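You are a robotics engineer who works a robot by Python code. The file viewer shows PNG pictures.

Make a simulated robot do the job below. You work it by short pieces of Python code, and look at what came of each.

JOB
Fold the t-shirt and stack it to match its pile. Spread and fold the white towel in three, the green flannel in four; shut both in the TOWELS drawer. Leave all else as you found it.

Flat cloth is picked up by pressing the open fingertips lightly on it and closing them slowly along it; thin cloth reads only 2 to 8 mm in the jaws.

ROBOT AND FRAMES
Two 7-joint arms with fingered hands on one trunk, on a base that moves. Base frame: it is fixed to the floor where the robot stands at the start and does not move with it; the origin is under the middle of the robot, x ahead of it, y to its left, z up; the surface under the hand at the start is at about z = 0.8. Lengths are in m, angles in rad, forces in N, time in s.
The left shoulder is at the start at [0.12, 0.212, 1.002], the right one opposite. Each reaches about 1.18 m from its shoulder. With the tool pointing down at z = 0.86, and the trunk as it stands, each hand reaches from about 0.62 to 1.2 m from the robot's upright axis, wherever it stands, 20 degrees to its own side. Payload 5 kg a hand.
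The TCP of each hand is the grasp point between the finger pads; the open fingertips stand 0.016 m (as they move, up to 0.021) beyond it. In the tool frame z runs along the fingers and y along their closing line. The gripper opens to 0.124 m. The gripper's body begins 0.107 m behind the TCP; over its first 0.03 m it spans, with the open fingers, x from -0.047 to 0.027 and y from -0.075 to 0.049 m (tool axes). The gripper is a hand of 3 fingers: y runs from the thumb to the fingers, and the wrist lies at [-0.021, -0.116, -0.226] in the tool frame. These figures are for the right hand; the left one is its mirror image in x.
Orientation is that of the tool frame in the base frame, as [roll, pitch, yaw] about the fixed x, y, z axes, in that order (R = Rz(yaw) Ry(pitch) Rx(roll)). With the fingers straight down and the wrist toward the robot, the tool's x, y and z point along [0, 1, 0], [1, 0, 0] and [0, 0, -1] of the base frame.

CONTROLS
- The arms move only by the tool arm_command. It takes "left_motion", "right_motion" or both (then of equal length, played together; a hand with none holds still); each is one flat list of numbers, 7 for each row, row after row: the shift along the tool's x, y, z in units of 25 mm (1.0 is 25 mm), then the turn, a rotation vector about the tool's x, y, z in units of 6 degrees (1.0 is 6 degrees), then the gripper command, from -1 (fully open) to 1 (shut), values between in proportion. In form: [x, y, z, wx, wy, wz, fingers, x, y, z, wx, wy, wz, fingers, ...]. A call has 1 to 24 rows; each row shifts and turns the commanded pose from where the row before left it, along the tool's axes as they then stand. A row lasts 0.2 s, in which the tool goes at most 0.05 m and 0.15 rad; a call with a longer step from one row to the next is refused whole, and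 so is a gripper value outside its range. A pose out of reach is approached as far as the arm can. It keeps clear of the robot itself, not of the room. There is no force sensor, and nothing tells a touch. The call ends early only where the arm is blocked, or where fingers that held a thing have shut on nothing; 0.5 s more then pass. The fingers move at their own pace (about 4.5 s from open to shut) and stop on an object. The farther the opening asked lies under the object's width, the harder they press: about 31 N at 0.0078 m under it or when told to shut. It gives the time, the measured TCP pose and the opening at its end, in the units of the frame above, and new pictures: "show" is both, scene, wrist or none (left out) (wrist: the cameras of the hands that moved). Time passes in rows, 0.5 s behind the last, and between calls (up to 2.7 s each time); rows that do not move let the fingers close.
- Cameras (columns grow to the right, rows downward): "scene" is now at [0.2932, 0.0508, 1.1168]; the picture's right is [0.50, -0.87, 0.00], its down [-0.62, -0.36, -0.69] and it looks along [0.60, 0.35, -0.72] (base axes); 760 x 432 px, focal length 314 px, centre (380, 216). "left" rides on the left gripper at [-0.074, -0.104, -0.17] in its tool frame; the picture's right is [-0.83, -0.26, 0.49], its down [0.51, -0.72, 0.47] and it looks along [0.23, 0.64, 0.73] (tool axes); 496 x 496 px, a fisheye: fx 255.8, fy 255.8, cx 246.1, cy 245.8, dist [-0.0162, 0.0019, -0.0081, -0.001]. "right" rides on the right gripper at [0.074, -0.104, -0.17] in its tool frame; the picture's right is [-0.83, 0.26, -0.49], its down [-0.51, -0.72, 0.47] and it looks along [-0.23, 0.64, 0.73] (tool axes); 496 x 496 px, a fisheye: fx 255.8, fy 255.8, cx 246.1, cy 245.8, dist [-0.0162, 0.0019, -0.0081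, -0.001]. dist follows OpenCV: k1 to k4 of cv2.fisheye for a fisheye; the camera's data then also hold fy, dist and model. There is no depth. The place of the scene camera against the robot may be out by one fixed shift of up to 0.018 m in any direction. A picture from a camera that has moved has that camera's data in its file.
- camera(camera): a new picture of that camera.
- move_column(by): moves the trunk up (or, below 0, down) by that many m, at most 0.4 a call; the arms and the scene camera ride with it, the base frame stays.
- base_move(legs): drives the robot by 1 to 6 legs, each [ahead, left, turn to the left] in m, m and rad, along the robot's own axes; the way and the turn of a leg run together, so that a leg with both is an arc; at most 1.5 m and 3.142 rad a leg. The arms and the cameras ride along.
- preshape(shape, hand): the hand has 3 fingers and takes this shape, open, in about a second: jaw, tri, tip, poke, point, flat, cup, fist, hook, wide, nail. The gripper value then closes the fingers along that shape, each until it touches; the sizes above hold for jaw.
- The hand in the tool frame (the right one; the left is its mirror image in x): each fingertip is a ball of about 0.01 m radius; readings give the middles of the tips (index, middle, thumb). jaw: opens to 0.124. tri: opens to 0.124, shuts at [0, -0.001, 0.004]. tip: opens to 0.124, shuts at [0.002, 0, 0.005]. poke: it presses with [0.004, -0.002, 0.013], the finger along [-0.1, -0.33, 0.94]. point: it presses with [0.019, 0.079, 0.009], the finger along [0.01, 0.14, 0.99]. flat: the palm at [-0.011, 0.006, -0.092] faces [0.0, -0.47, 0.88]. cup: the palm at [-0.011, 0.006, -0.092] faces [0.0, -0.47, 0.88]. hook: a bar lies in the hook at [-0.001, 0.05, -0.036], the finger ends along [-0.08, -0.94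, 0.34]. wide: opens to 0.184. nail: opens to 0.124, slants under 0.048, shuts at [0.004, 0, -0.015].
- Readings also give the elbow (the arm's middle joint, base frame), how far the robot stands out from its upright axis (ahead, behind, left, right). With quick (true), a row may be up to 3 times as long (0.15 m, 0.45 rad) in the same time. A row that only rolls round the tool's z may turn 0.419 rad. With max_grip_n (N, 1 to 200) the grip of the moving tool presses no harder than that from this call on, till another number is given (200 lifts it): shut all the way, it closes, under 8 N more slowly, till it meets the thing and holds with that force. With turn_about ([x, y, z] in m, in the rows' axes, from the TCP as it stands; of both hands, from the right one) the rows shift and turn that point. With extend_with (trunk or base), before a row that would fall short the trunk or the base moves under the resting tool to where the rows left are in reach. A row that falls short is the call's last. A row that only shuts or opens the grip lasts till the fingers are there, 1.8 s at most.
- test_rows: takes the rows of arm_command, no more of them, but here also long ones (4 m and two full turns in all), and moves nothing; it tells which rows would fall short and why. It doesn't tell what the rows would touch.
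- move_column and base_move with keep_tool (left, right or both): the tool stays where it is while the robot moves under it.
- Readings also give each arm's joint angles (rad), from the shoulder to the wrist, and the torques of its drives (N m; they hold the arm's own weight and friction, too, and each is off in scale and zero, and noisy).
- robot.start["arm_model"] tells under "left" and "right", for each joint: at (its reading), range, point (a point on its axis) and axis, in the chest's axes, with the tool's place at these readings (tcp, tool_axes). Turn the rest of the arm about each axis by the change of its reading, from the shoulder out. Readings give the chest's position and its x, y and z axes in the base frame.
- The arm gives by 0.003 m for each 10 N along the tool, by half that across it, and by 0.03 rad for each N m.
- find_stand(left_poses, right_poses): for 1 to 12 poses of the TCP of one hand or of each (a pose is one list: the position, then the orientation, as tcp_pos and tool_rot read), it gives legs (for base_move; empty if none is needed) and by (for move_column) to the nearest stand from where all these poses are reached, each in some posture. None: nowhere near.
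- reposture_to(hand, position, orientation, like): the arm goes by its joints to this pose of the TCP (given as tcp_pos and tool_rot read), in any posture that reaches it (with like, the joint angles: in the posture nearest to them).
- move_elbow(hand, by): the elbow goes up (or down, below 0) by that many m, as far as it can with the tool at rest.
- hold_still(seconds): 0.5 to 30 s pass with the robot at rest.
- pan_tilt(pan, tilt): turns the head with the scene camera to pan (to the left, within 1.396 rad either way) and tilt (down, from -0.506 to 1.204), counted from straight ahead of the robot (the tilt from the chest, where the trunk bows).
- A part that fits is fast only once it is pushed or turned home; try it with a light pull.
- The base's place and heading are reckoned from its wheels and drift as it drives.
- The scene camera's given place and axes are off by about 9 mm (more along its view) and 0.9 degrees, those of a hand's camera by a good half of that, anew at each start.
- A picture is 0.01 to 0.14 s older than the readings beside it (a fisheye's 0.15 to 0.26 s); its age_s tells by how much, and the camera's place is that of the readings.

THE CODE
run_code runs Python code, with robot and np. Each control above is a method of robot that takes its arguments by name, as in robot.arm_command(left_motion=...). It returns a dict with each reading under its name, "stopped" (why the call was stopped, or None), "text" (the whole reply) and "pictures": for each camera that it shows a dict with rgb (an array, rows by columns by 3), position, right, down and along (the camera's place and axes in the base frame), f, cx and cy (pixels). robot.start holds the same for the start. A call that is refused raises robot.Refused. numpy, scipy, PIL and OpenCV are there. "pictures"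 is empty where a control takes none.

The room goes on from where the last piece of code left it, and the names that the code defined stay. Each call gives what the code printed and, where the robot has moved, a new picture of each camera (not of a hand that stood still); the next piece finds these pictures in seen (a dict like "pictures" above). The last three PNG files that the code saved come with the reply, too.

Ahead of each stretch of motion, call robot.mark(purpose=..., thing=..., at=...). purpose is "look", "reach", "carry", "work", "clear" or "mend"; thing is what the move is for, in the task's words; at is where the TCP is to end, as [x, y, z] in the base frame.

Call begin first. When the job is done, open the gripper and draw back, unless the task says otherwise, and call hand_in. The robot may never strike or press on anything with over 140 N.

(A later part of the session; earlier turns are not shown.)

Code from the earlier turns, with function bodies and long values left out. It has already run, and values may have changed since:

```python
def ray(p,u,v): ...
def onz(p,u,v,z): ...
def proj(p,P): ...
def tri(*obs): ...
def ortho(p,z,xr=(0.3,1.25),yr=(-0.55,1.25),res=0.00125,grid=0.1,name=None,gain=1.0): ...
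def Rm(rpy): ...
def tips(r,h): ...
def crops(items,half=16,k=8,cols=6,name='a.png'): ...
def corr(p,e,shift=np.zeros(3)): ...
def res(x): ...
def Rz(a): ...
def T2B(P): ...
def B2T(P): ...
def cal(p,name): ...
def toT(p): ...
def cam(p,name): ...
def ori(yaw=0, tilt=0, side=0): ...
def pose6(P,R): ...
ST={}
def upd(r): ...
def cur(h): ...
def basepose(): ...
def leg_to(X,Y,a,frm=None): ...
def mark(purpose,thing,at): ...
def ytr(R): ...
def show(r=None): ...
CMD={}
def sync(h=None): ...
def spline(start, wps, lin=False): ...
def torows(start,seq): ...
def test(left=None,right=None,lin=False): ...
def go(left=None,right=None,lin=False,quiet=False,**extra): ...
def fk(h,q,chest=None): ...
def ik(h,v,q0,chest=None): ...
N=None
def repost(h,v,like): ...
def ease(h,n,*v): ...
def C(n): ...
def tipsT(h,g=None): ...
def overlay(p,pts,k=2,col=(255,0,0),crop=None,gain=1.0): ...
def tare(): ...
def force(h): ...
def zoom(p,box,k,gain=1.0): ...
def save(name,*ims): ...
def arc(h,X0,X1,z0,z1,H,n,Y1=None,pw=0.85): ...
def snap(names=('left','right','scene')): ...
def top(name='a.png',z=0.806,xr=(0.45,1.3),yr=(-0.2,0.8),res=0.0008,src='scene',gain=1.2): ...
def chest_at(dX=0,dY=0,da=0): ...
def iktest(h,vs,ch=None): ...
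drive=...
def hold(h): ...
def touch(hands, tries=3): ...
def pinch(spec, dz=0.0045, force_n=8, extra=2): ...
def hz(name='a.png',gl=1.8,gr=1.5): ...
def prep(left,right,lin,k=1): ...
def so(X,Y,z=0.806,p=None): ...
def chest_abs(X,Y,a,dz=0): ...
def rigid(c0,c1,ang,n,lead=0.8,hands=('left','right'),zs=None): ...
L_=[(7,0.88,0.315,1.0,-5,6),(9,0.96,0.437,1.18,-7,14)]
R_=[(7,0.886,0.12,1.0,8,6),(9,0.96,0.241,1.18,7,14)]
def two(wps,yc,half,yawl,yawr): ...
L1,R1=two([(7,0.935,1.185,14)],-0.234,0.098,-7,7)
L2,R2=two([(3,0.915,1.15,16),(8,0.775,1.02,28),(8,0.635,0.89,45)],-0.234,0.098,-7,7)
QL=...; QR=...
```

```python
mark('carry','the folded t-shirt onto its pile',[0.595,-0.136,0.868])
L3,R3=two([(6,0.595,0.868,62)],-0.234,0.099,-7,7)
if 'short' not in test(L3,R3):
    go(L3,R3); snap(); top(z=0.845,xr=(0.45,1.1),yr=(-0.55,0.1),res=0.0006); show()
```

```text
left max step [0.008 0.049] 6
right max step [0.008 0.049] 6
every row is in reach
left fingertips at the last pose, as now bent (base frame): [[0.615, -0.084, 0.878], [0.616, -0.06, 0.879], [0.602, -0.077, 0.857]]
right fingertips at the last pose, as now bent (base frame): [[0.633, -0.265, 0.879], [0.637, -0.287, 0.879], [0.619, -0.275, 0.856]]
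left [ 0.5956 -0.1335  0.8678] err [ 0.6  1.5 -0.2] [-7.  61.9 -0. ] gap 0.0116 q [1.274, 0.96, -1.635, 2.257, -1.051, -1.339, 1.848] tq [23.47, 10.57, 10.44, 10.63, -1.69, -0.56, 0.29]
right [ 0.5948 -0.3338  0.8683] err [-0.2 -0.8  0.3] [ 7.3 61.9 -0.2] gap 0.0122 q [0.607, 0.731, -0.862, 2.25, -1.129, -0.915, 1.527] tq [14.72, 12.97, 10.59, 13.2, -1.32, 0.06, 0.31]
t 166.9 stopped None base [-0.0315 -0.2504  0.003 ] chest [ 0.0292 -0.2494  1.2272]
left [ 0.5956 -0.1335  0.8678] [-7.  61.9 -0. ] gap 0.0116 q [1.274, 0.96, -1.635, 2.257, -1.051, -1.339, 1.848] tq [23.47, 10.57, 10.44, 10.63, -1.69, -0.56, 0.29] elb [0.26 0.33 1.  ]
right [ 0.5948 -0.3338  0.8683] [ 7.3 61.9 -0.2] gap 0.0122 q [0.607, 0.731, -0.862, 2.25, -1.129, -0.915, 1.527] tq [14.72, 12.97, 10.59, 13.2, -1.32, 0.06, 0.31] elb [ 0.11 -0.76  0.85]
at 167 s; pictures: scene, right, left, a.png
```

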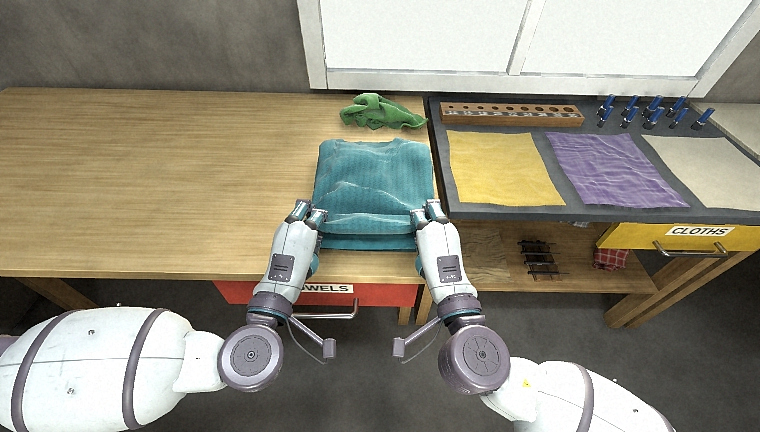

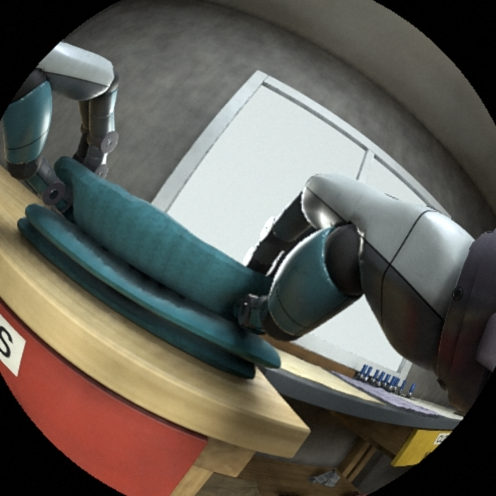

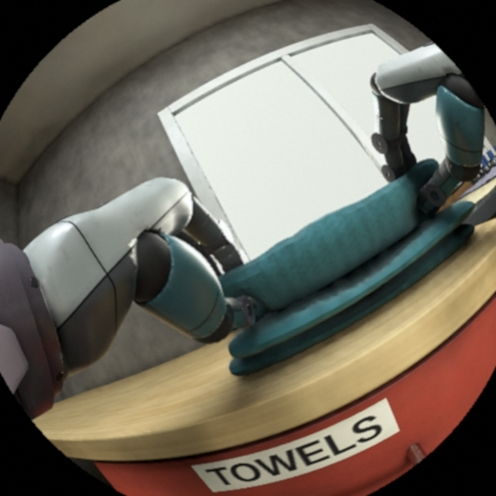

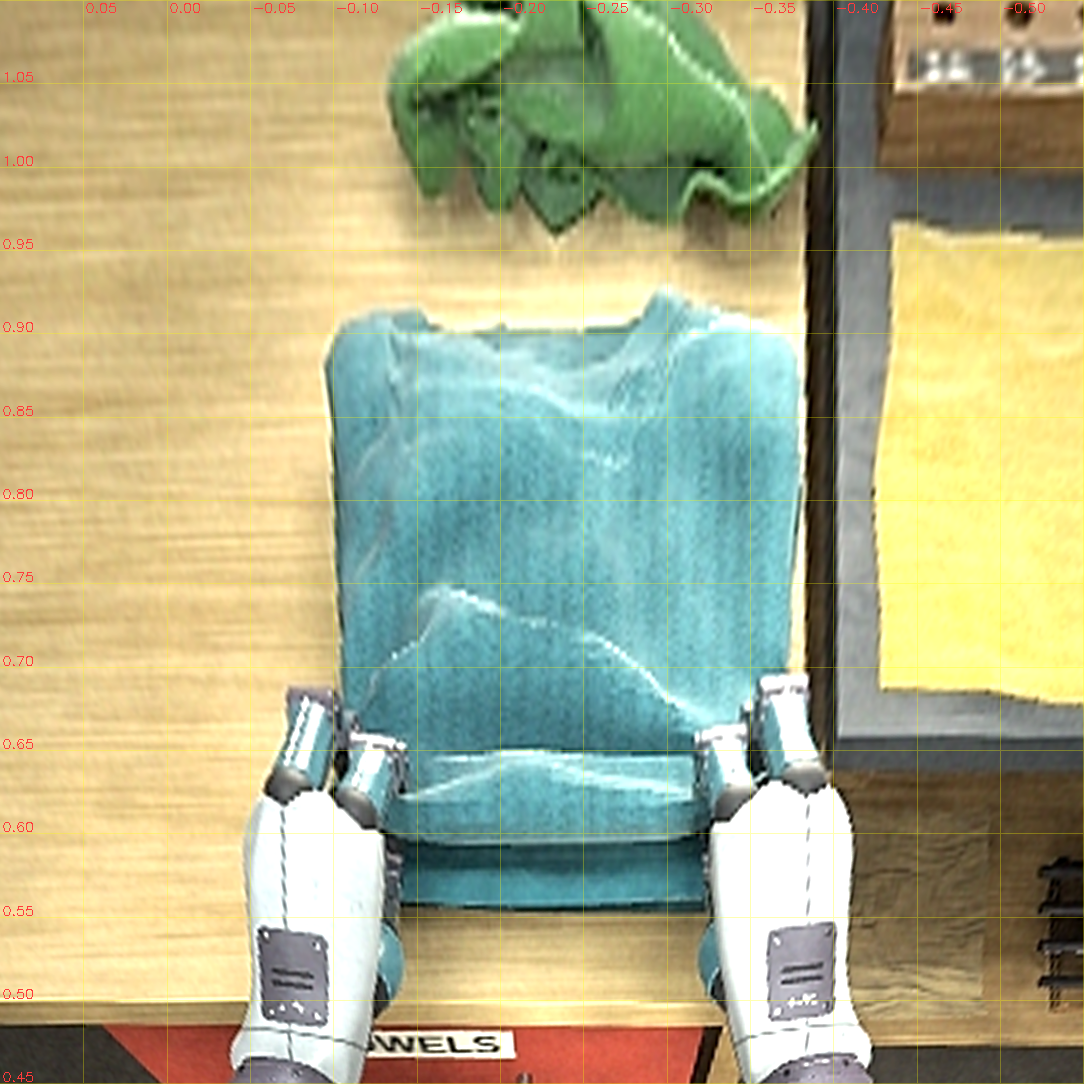

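```python
mark('clear','the folded t-shirt',[0.55,-0.136,0.875])
go([(6,0.592,N,0.874,N,N,N,0.04),(5,0.552,N,0.868,N,55,N,0.045)],[(6,0.592,N,0.874,N,N,N,0.04),(5,0.552,N,0.868,N,55,N,0.045)],lin=True)
snap(); top(z=0.845,xr=(0.45,1.1),yr=(-0.55,0.1),res=0.0006); save('b.png',zoom(seen['left'],(150,100,496,450),2,1.6),zoom(seen['right'],(0,100,346,450),2,1.6))
```

```text
left [ 0.5523 -0.1347  0.8685] err [0.3 0.3 0.5] [-6.7 55.  -0.3] gap 0.0442 q [1.264, 0.995, -1.649, 2.381, -0.937, -1.37, 1.756] tq [21.55, 11.95, 9.79, 11.35, -1.84, -0.19, 0.34]
right [ 0.5511 -0.333   0.868 ] err [-0.9  0.   0. ] [ 7.1 55.1  0. ] gap 0.0451 q [0.576, 0.768, -0.885, 2.37, -0.977, -0.998, 1.389] tq [13.5, 12.76, 10.19, 13.28, -1.34, 0.41, 0.29]
at 170 s; pictures: scene, right, left, a.png, b.png
```

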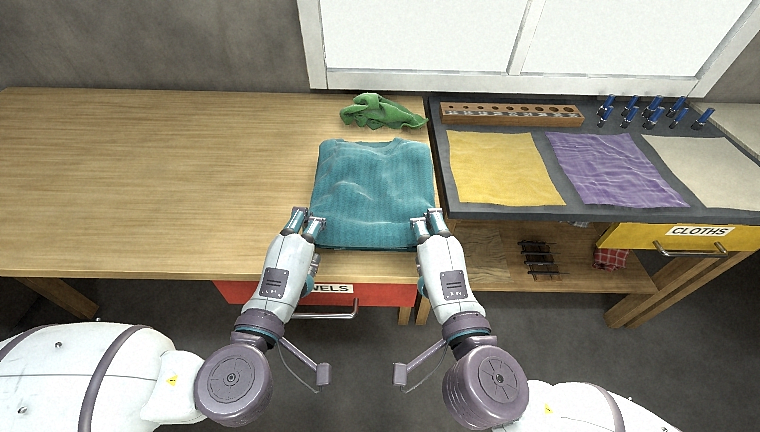

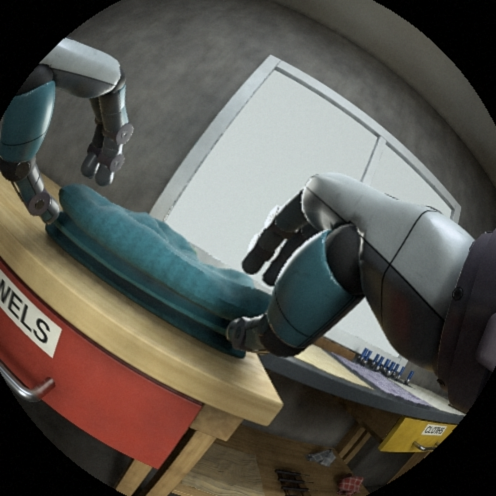

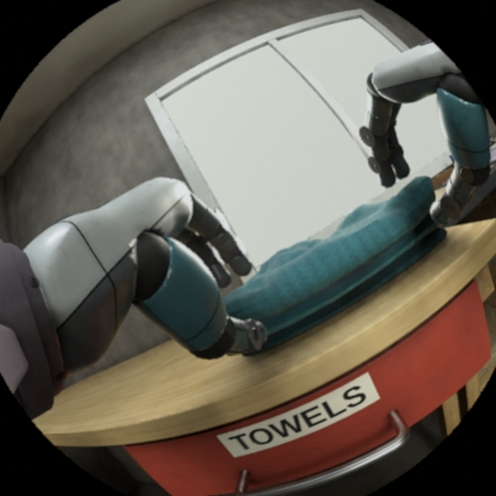

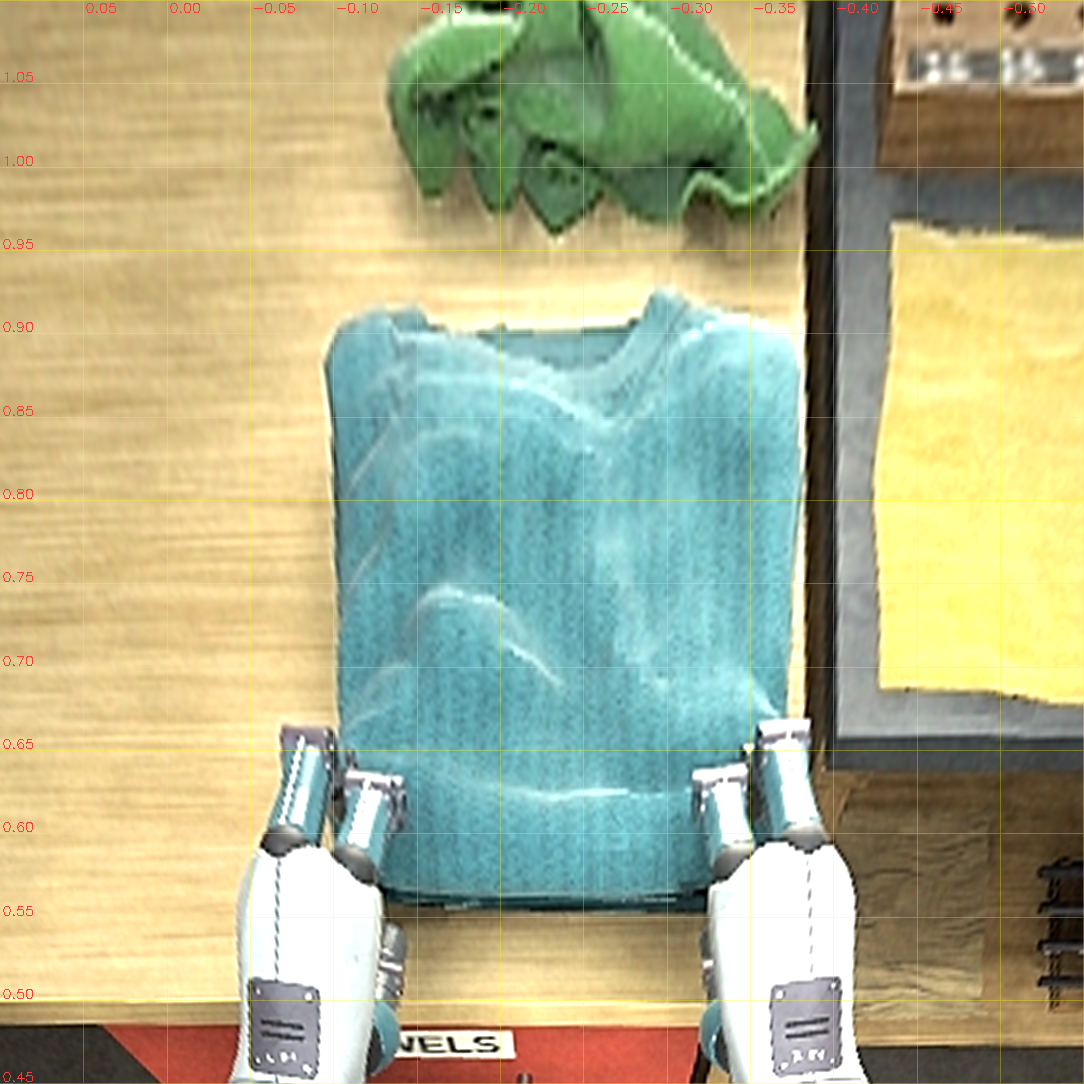

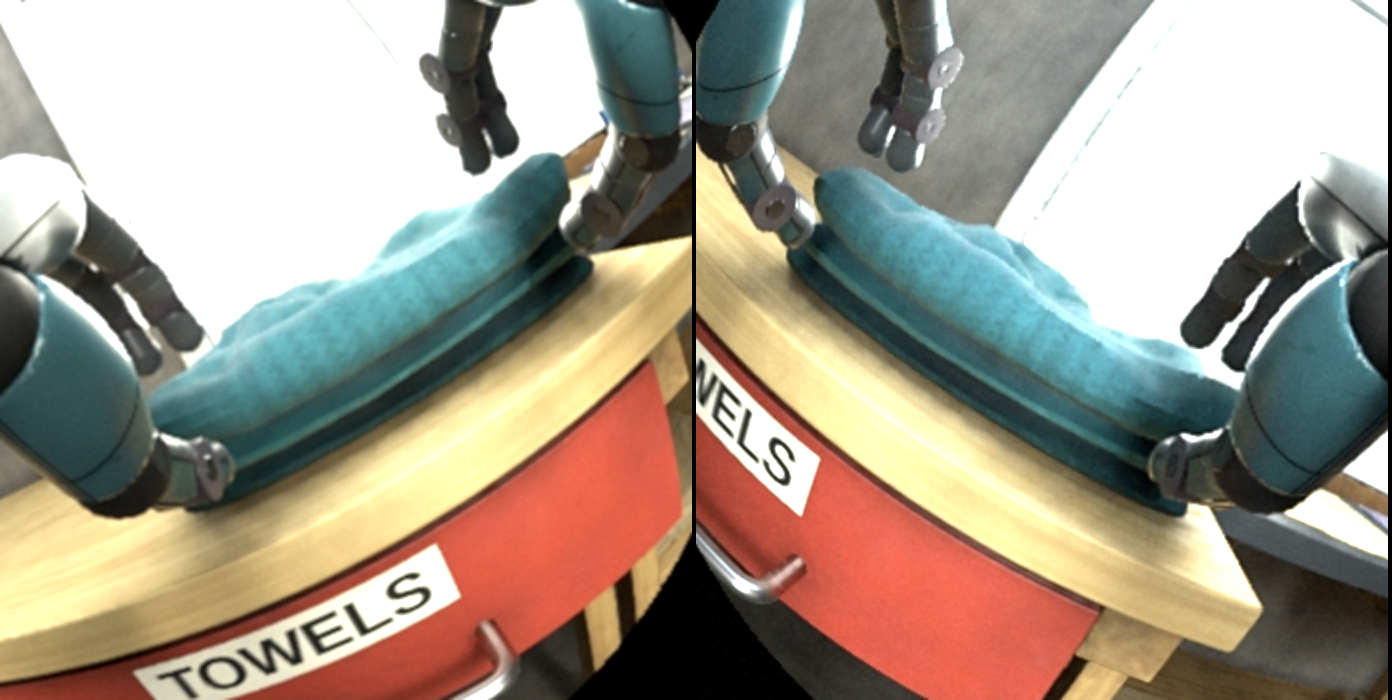

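```python
mark('clear','the folded t-shirt',[0.68,-0.05,1.03])
L_=[(3,0.548,-0.13,0.915,N,48),(9,0.68,-0.05,1.03,-10,15)]
R_=[(3,0.548,-0.338,0.915,N,48),(9,0.68,-0.42,1.03,10,15)]
if 'short' not in test(L_,R_): go(L_,R_)
snap(); PILE={n:C(n) for n in('scene','left','right')}
save('a.png',*[ortho(C(n),0.855,xr=(0.5,1.0),yr=(-0.45,-0.03),res=0.0008,grid=0.05,gain=1.2) for n in('scene','left','right')])
save('b.png',zoom(seen['left'],(200,150,496,496),3,1.3),zoom(seen['right'],(0,150,296,496),3,1.3))
```

```text
left max step [0.031 0.08 ] 12
right max step [0.031 0.08 ] 12
left hand would fall short: row 4, 5, 6, 7, 8, 9 (row 4: joint 4 at its end (1 is at the shoulder); short by 0.014 m and 0.052 rad; another posture of the arm reaches the last pose; with extend_with the robot looks for a place from which the rows are in reach)
right hand would fall short: row 4, 5, 6, 7, 8, 9 (row 4: joint 4 at its end (1 is at the shoulder); short by 0.011 m and 0.035 rad; another posture of the arm reaches the last pose; with extend_with the robot looks for a place from which the rows are in reach)
left fingertips at the last pose, as now bent (base frame): [[0.713, 0.006, 1.033], [0.715, 0.03, 1.033], [0.651, 0.019, 1.018]]
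right fingertips at the last pose, as now bent (base frame): [[0.746, -0.336, 1.033], [0.752, -0.36, 1.033], [0.687, -0.361, 1.018]]
at 170 s; pictures: scene, a.png, b.png
```

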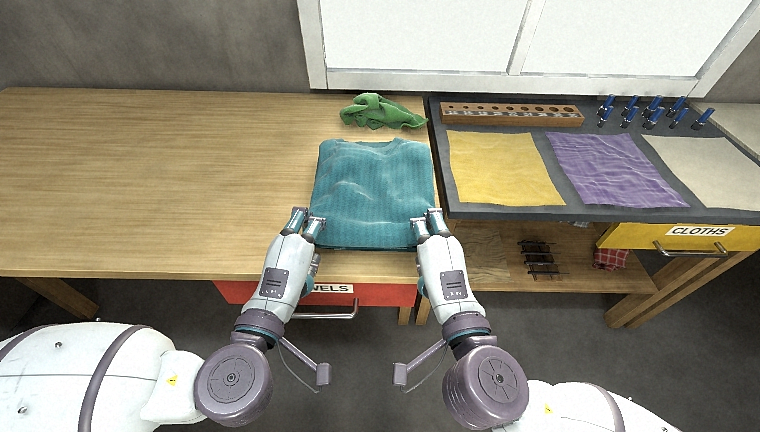

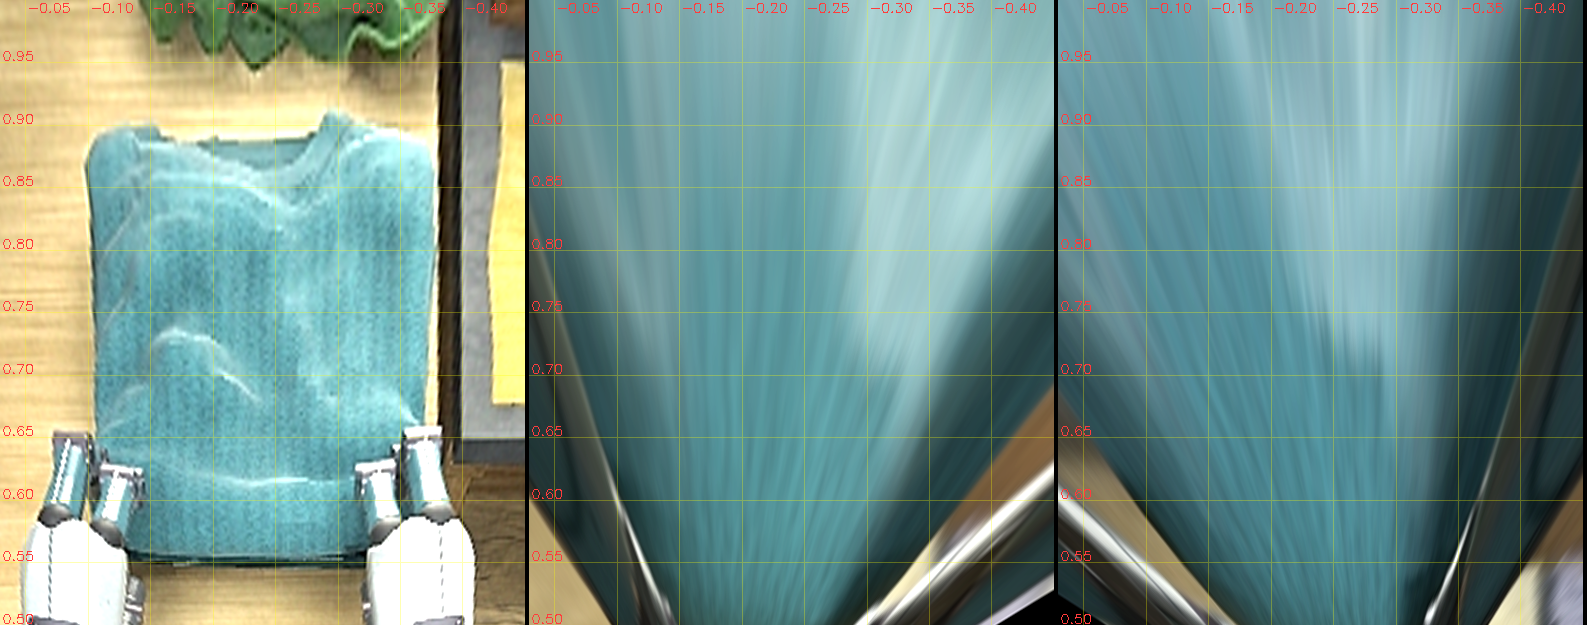

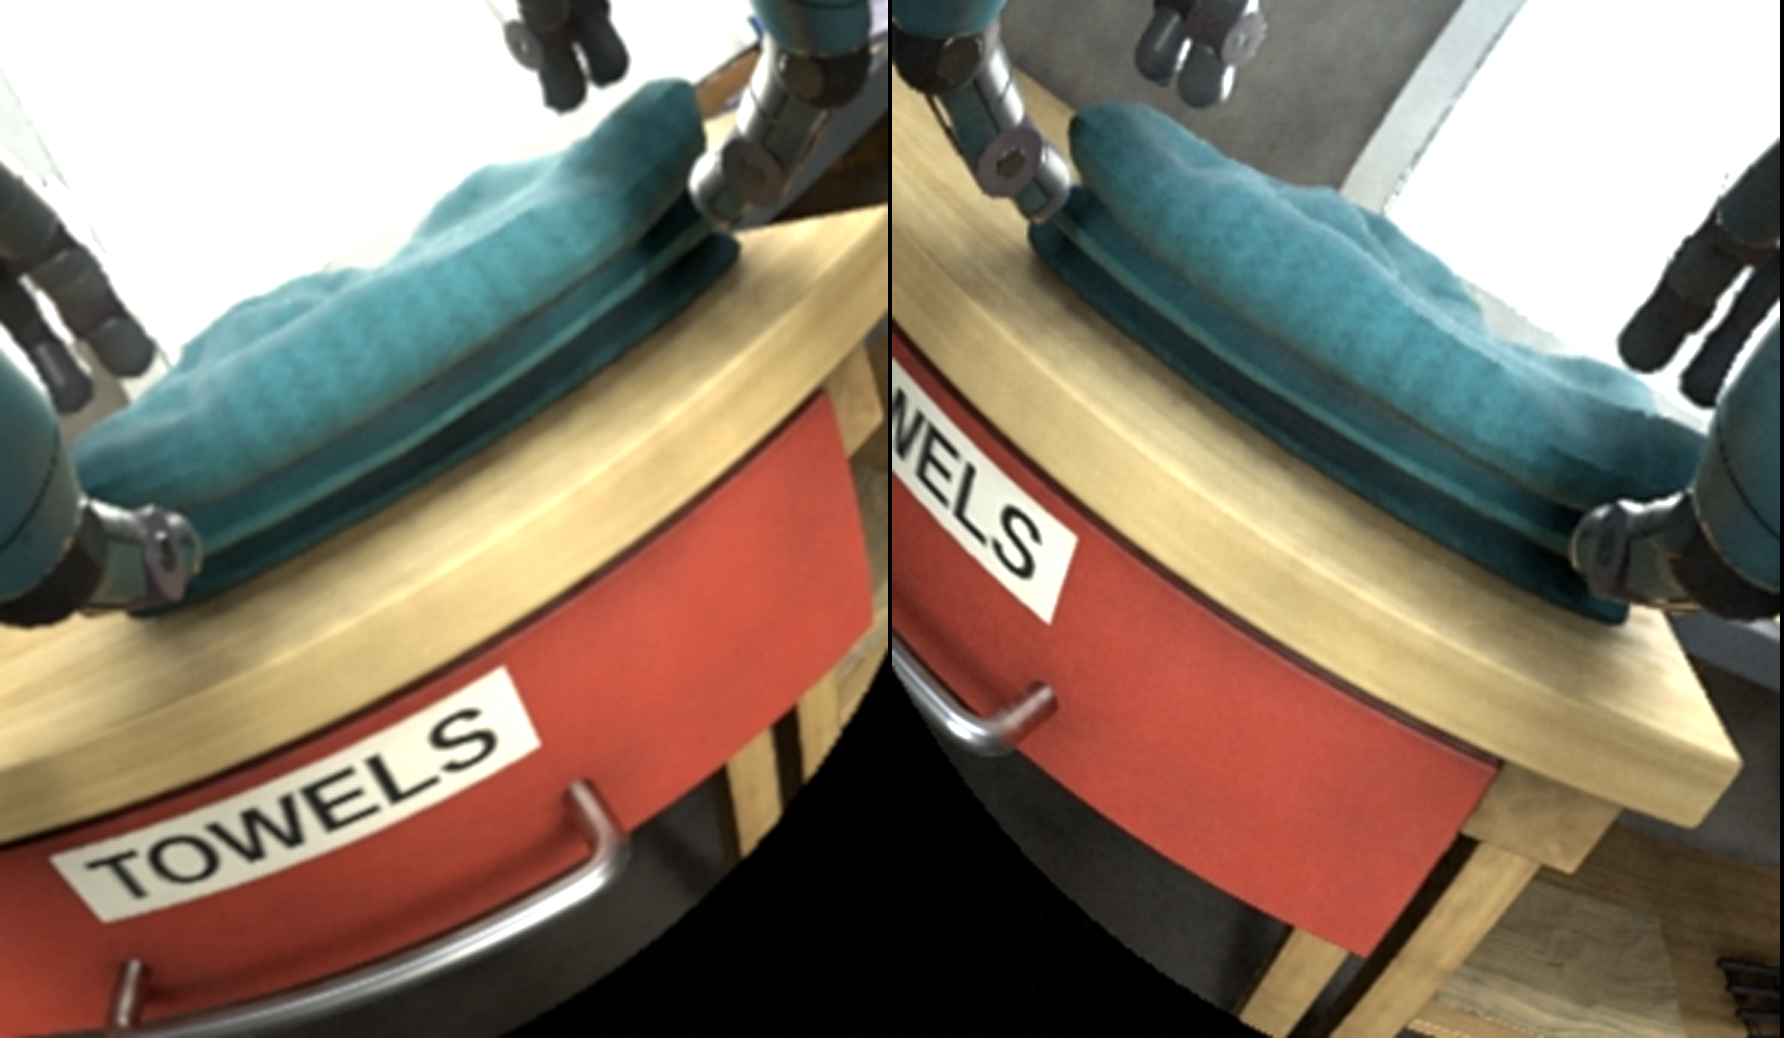

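```python
cs,cl,cr=C('scene'),C('left'),C('right')
def lz(u,v): return (cl,200+u/3-0.33,150+v/3-0.33)
def rz(u,v): return (cr,(u-892)/3-0.33,150+v/3-0.33)
def atX(o,X):
    p,d=ray(*o); return (p+d*(X-p[0])/d[0]).round(3)
print('humps',atX(lz(300,278),0.70),atX(lz(480,168),0.72),atX(rz(1345,193),0.70),atX(rz(1570,358),0.72))
print('fold top',atX(lz(350,295),0.6),atX(rz(1400,285),0.6),'fold bottom',atX(lz(400,415),0.585))
print('handle R root',tri(lz(580,788),rz(1047,692)),'handle R bend',tri(lz(612,862),rz(992,738)))
print('label TR',tri(lz(503,668),rz(1077,538)))
print('drawer TR',tri(lz(830,392),rz(1497,768)),'BR',tri(lz(873,615),rz(1367,956)))
print('table corner',atX(rz(1740,765),0.523),atX(rz(1695,826),0.523))
print('handle L root',atX(lz(135,965),0.54))
DRW={'s':cs,'l':cl,'r':cr}
L_=[(3,0.556,-0.105,0.905,N,56),(4,0.60,-0.07,0.96,-8,48),(7,0.74,-0.05,1.02,-10,20)]
R_=[(3,0.556,-0.363,0.905,N,56),(4,0.60,-0.40,0.96,8,48),(7,0.74,-0.42,1.02,10,20)]
test(L_,R_);
```

```text
humps [ 0.7   -0.211  0.885] [ 0.72  -0.323  0.885] [ 0.7   -0.182  0.888] [ 0.72  -0.317  0.875]
fold top [ 0.6   -0.216  0.871] [ 0.6   -0.243  0.869] fold bottom [ 0.585 -0.209  0.83 ]
handle R root (array([ 0.5432, -0.2033,  0.6878]), [0.0019, 0.0019]) handle R bend (array([ 0.5096, -0.2005,  0.6805]), [0.0009, 0.0009])
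label TR (array([ 0.5434, -0.1974,  0.752 ]), [0.0014, 0.0014])
drawer TR (array([ 0.5518, -0.3452,  0.7523]), [0.001, 0.001]) BR (array([ 0.5492, -0.3435,  0.6445]), [0.0046, 0.0046])
table corner [ 0.523 -0.398  0.798] [ 0.523 -0.398  0.773]
handle L root [ 0.54  -0.038  0.696]
left max step [0.026 0.089] 14
right max step [0.026 0.089] 14
every row is in reach
left fingertips at the last pose, as now bent (base frame): [[0.772, 0.012, 1.026], [0.774, 0.036, 1.026], [0.711, 0.025, 1.005]]
right fingertips at the last pose, as now bent (base frame): [[0.805, -0.331, 1.026], [0.811, -0.354, 1.026], [0.748, -0.355, 1.006]]
at 170 s; pictures: scene
```

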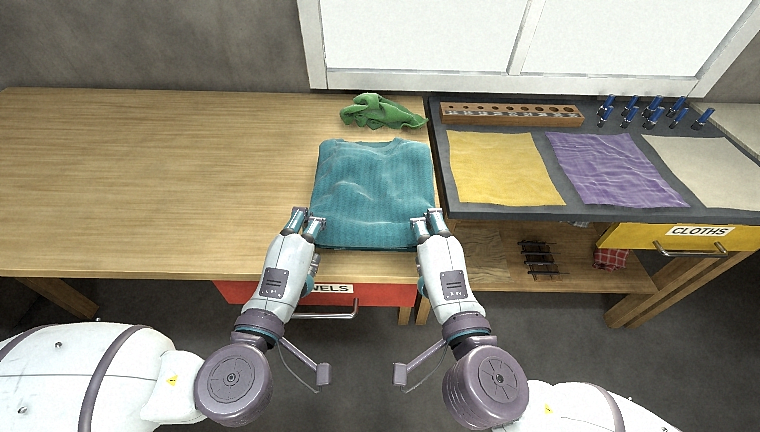

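```python
mark('reach','pat the folded t-shirt flat',[0.64,-0.12,0.93])
L_=[(3,0.556,-0.105,0.905,N,56),(3,0.595,-0.085,0.95,-8,48),(4,0.66,-0.10,0.96,-10,32)]
R_=[(3,0.556,-0.363,0.905,N,56),(3,0.595,-0.383,0.95,8,48),(4,0.66,-0.368,0.96,10,32)]
if 'short' not in test(L_,R_):
    go(L_,R_)
    for h in('left','right'):
        r=upd(robot.preshape(shape='flat',hand=h)); print(h,ST[h+'_fingertips'],ST[h+'_finger_gap'],r['stopped']); CMD[h][6]=0.124
    snap(); print(tipsT('left'),tipsT('right'))
    save('b.png',zoom(seen['scene'],(200,80,560,330),4,1.2))
```

```text
left max step [0.025 0.081] 10
right max step [0.025 0.081] 10
every row is in reach
left fingertips at the last pose, as now bent (base frame): [[0.696, -0.046, 0.972], [0.697, -0.022, 0.972], [0.64, -0.033, 0.939]]
right fingertips at the last pose, as now bent (base frame): [[0.718, -0.287, 0.972], [0.725, -0.31, 0.972], [0.666, -0.31, 0.94]]
left [ 0.6608 -0.0984  0.9588] err [ 0.8  1.6 -1.2] [-10.1  32.2   0.2] gap 0.0444 q [1.693, 1.086, -1.489, 2.347, 0.072, -1.1, 1.445] tq [27.84, 6.05, 14.19, 4.12, -1.7, 0.37, 0.33]
right [ 0.6602 -0.3676  0.9585] err [ 0.2  0.4 -1.5] [ 9.9 32.   0.1] gap 0.0451 q [1.093, 0.84, -0.796, 2.346, 0.098, -1.213, 0.997] tq [26.06, 13.36, 15.13, 7.29, -1.35, 0.97, 0.23]
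left [[-0.0155, 0.1129, -0.0244], [0.0147, 0.123, -0.0157], [-0.0589, 0.0658, -0.0567]] 0.119 None
right [[0.016, 0.1153, -0.0271], [-0.0156, 0.1217, -0.0148], [0.0588, 0.0645, -0.0564]] 0.119 None
[[ 0.7411 -0.1284  1.0474]
 [ 0.7607 -0.1003  1.0481]
 [ 0.6798 -0.1534  1.0442]] [[ 0.74   -0.3376  1.0428]
 [ 0.7572 -0.3667  1.0357]
 [ 0.6749 -0.3056  1.0409]]
at 175 s; pictures: scene, right, left, b.png
```

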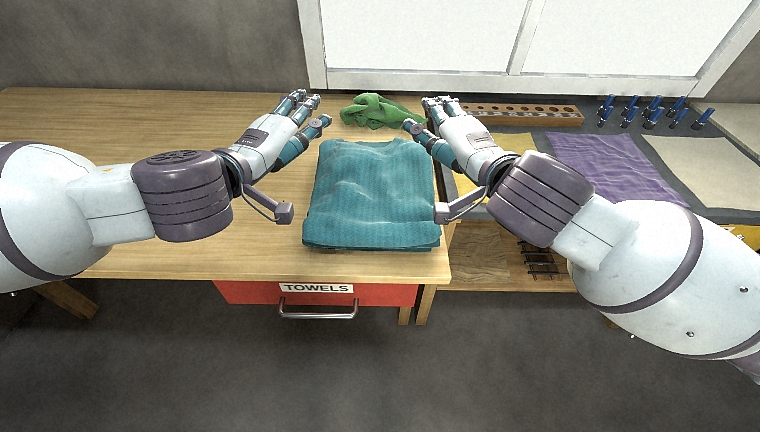

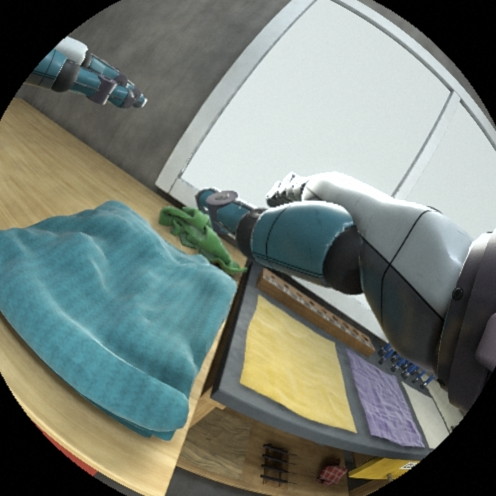

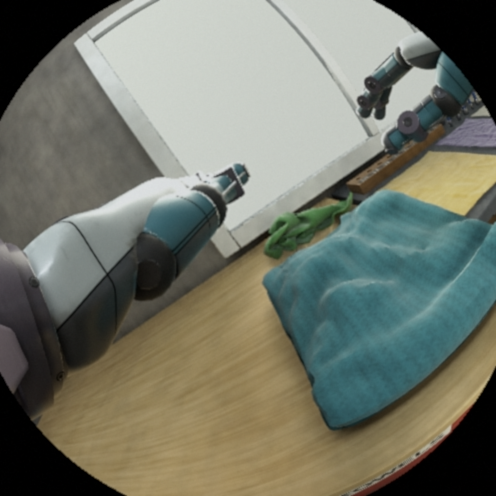

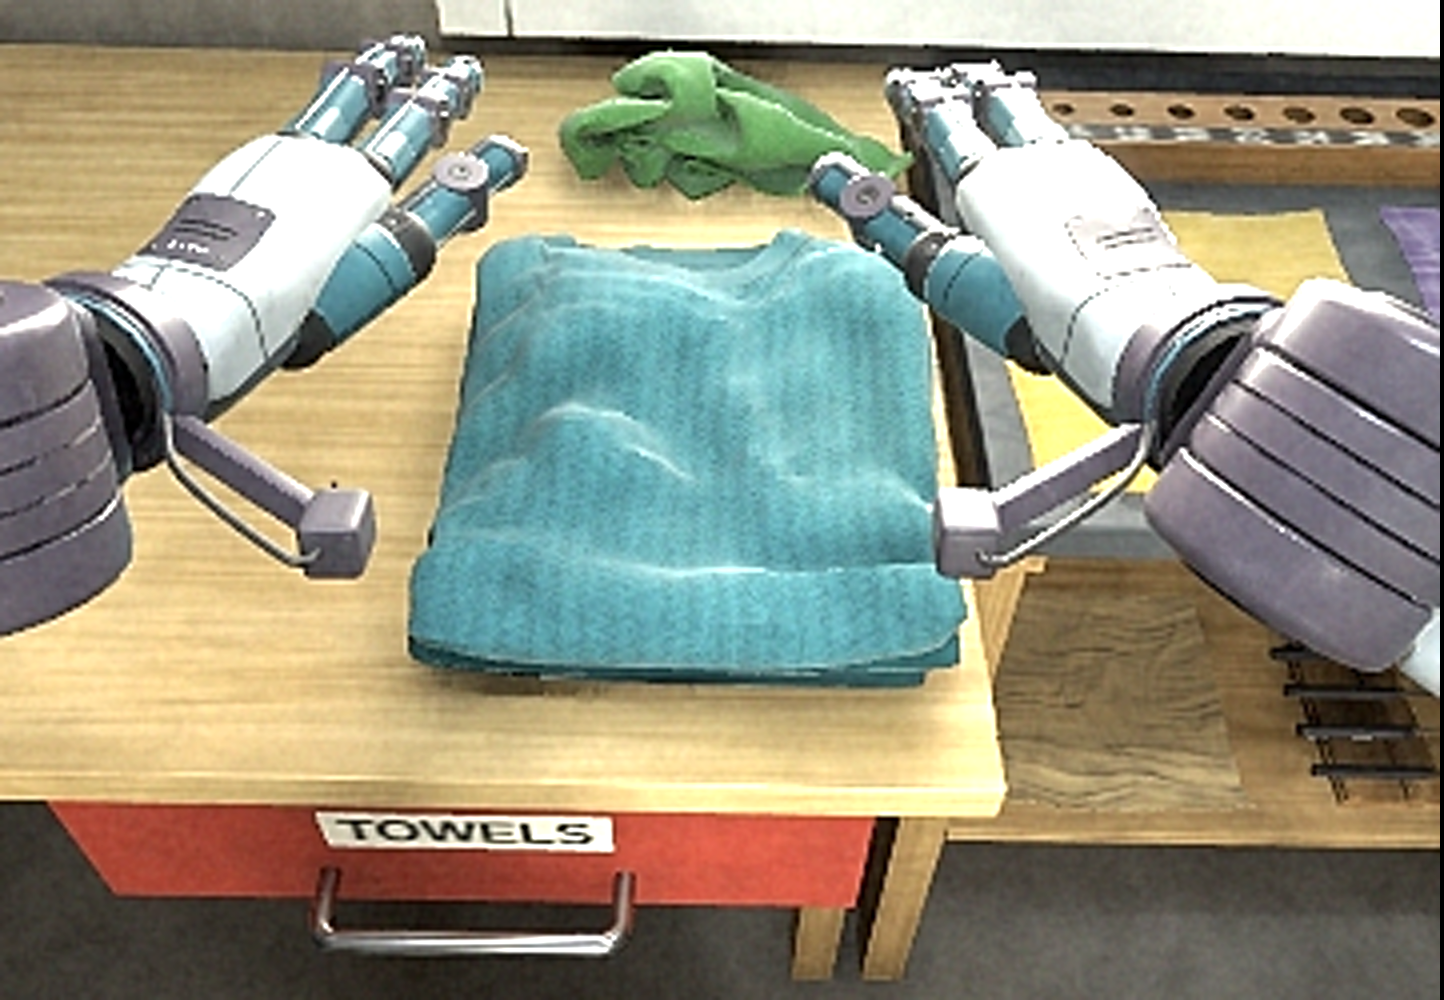

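```python
mark('work','pat the folded t-shirt flat',[0.65,-0.148,0.79])
L_=[(5,0.65,-0.148,0.86,-10,25),(5,N,N,0.80)]; R_=[(5,0.65,-0.322,0.86,10,25),(5,N,N,0.80)]
if 'short' not in test(L_,R_):
    go(L_,R_)
    for _ in range(4):
        need=[h for h in CMD if cur(h)[0][2]-CMD[h][2]<0.003]
        if not need: break
        go(**{h:[(1,N,N,CMD[h][2]-0.006)] for h in need})
    snap(); save('b.png',zoom(seen['scene'],(200,80,560,330),4,1.2)); print(tipsT('left'),tipsT('right'))
```

```text
left max step [0.028 0.036] 10
right max step [0.027 0.036] 10
every row is in reach
left fingertips at the last pose, as now bent (base frame): [[0.755, -0.107, 0.877], [0.771, -0.078, 0.876], [0.695, -0.138, 0.88]]
right fingertips at the last pose, as now bent (base frame): [[0.763, -0.218, 0.873], [0.782, -0.245, 0.865], [0.696, -0.192, 0.878]]
left [ 0.6495 -0.1466  0.7997] err [-0.5  1.4 -0.3] [-9.7 25.  -0.2] gap 0.0 q [1.515, 0.915, -1.587, 2.182, -0.086, -1.115, 1.527] tq [30.36, 7.34, 13.82, 7.78, -1.57, 0.22, 0.26]
right [ 0.6503 -0.322   0.7997] err [ 0.3 -0.  -0.3] [10.  24.9 -0.3] gap 0.119 q [0.967, 0.721, -0.937, 2.171, -0.082, -1.14, 1.04] tq [25.13, 11.41, 14.32, 10.8, -1.27, 1.13, 0.24]
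left [ 0.6492 -0.147   0.7933] err [-0.8  1.  -0.7] [-9.7 25.1 -0.2] gap 0.0 q [1.524, 0.911, -1.604, 2.175, -0.096, -1.114, 1.543] tq [30.37, 7.88, 13.35, 7.87, -1.39, 0.19, 0.2]
right [ 0.6491 -0.3225  0.7937] err [-0.9 -0.5 -0.3] [10.  25.  -0.3] gap 0.119 q [0.96, 0.721, -0.939, 2.166, -0.093, -1.133, 1.042] tq [25.54, 11.05, 14.83, 11.4, -1.15, 1.07, 0.26]
left [ 0.6503 -0.1468  0.7879] err [ 0.3  1.2 -0.1] [-9.7 25.1 -0.2] gap 0.0 q [1.513, 0.908, -1.602, 2.166, -0.106, -1.108, 1.545] tq [29.0, 7.75, 13.84, 7.05, -1.38, 0.24, 0.35]
right [ 0.6493 -0.3222  0.7882] err [-0.7 -0.2  0.2] [10.  24.9 -0.3] gap 0.119 q [0.953, 0.717, -0.939, 2.157, -0.101, -1.122, 1.045] tq [25.14, 10.26, 14.53, 11.15, -1.24, 1.15, 0.27]
left [ 0.6497 -0.1471  0.7823] err [-0.3  0.9  0.3] [-9.7 25.3 -0.2] gap 0.119 q [1.501, 0.904, -1.604, 2.157, -0.124, -1.103, 1.552] tq [27.88, 7.52, 12.17, 6.71, -1.07, 0.27, 0.28]
right [ 0.6492 -0.3223  0.7825] err [-0.8 -0.3  0.5] [10.  25.  -0.3] gap 0.119 q [0.955, 0.721, -0.953, 2.149, -0.112, -1.112, 1.061] tq [24.33, 11.36, 14.04, 10.82, -1.14, 1.06, 0.29]
left [ 0.6497 -0.1476  0.7762] err [-0.3  0.4  0.2] [-9.7 25.3 -0.2] gap 0.119 q [1.491, 0.901, -1.604, 2.147, -0.136, -1.098, 1.557] tq [28.0, 8.15, 11.62, 6.47, -0.93, 0.0, 0.24]
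right [ 0.6497 -0.3224  0.7756] err [-0.3 -0.4 -0.4] [10.  25.1 -0.3] gap 0.119 q [0.946, 0.719, -0.955, 2.138, -0.126, -1.1, 1.065] tq [22.82, 10.86, 13.76, 10.36, -1.07, 0.82, 0.27]
[[ 0.7392 -0.1803  0.8539]
 [ 0.7584 -0.1515  0.8538]
 [ 0.6782 -0.2044  0.8581]] [[ 0.7402 -0.2901  0.8532]
 [ 0.7588 -0.3183  0.8528]
 [ 0.6782 -0.2646  0.857 ]]
at 181 s; pictures: scene, right, left, b.png
```

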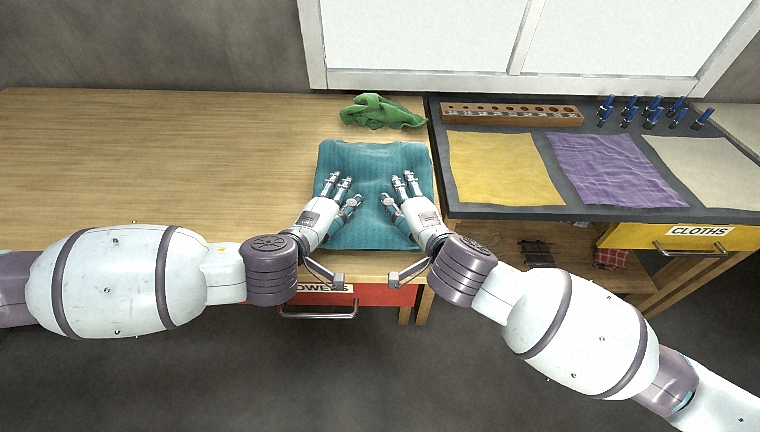

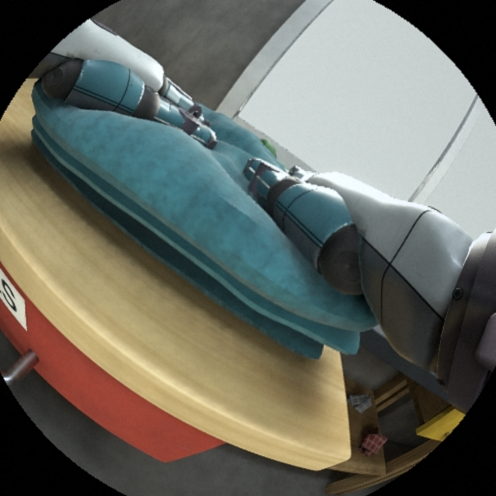

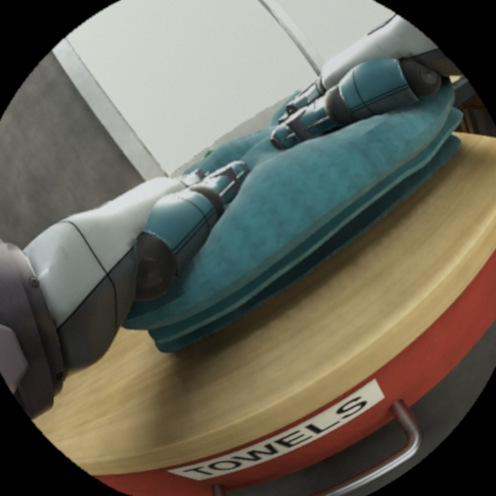

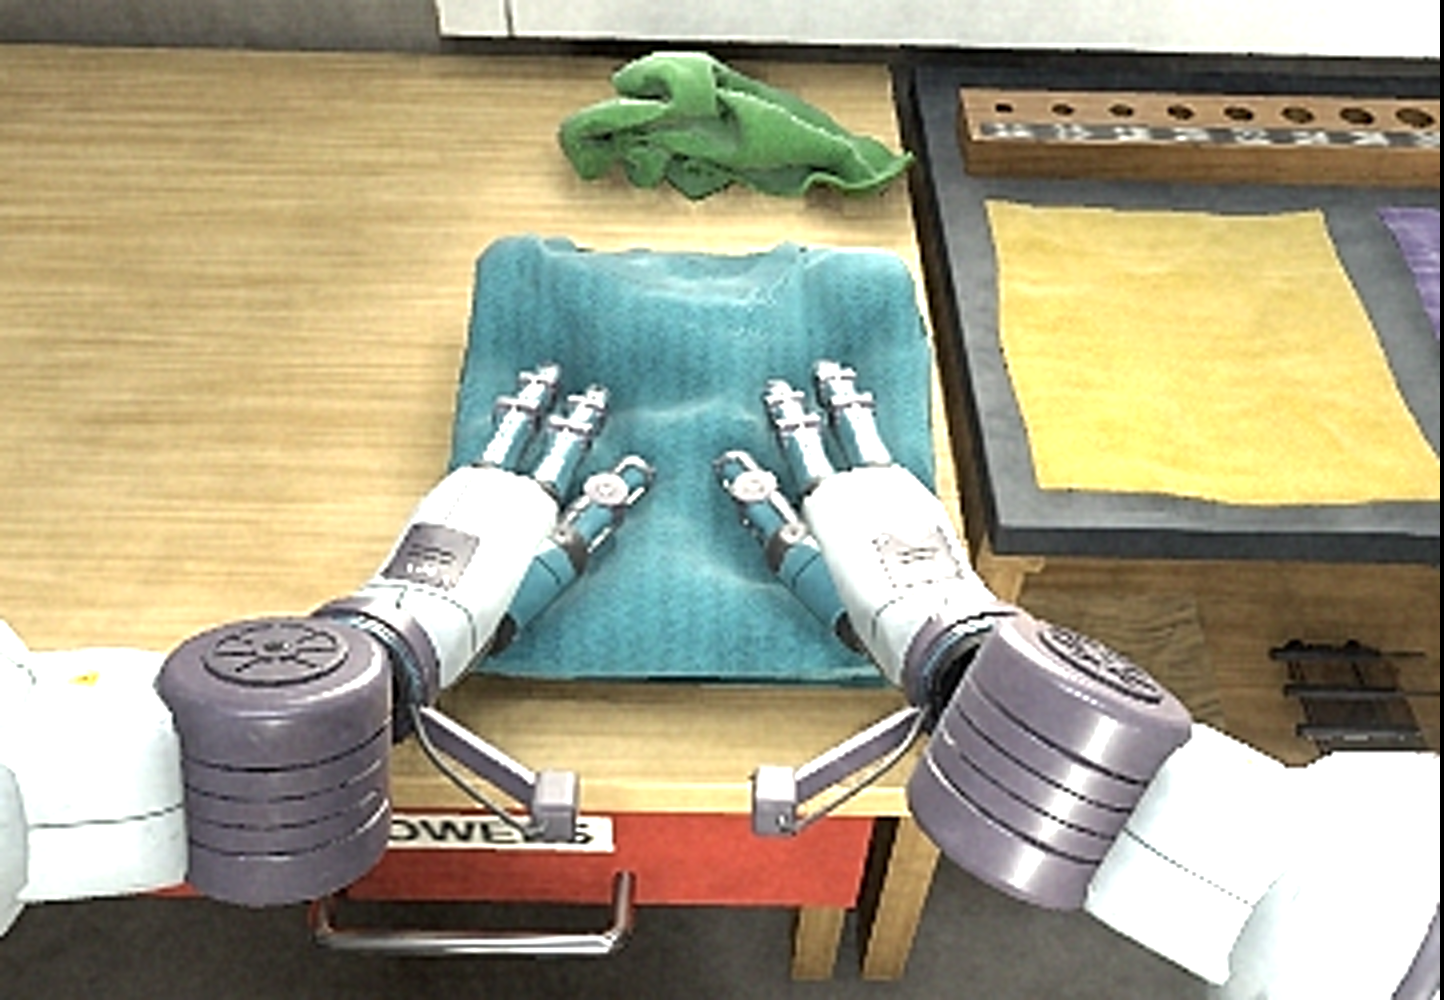

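```python
L_=[(2,N,N,0.771),(4,0.665,N,0.83),(4,0.755,-0.155,0.83),(5,0.765,N,0.772)]
R_=[(2,N,N,0.771),(4,0.665,N,0.83),(4,0.755,-0.318,0.83),(5,0.765,N,0.772)]
go(L_,R_); print(force('left').round(0))
mark('clear','the folded t-shirt',[0.72,-0.05,0.96])
go([(4,0.76,-0.15,0.85),(6,0.70,-0.06,0.96)],[(4,0.76,-0.323,0.85),(6,0.70,-0.41,0.96)])
snap(); save('b.png',zoom(seen['scene'],(200,80,560,330),4,1.2)); save('c.png',zoom(seen['left'],(200,150,496,496),3,1.3),zoom(seen['right'],(0,150,296,496),3,1.3))
```

```text
left [ 0.7644 -0.1545  0.7746] err [-0.6  0.5  2.6] [-9.6 25.3 -0.5] gap 0.0 q [1.573, 0.789, -1.574, 1.878, -0.016, -0.934, 1.506] tq [31.81, 5.36, 12.56, 4.58, -0.72, 0.21, 0.16]
right [ 0.7639 -0.3177  0.7728] err [-1.1  0.3  0.8] [10.  25.  -0.2] gap 0.0 q [1.089, 0.614, -0.941, 1.868, -0.007, -0.974, 0.981] tq [29.28, 9.18, 14.57, 9.97, -0.69, 0.95, 0.23]
[-14.   7.   5.]
left [ 0.7011 -0.0589  0.9593] err [ 1.1  1.1 -0.7] [-9.9 25.2  0.1] gap 0.119 q [1.805, 1.114, -1.515, 2.222, 0.33, -0.983, 1.318] tq [29.61, 4.67, 15.58, 2.73, -1.38, 0.71, 0.27]
right [ 0.6995 -0.4097  0.959 ] err [-0.5  0.3 -1. ] [10.  24.9 -0.3] gap 0.0 q [1.194, 0.892, -0.782, 2.231, 0.342, -1.185, 0.913] tq [28.5, 13.78, 16.51, 6.35, -1.17, 1.22, 0.29]
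at 188 s; pictures: scene, right, left, b.png, c.png
```

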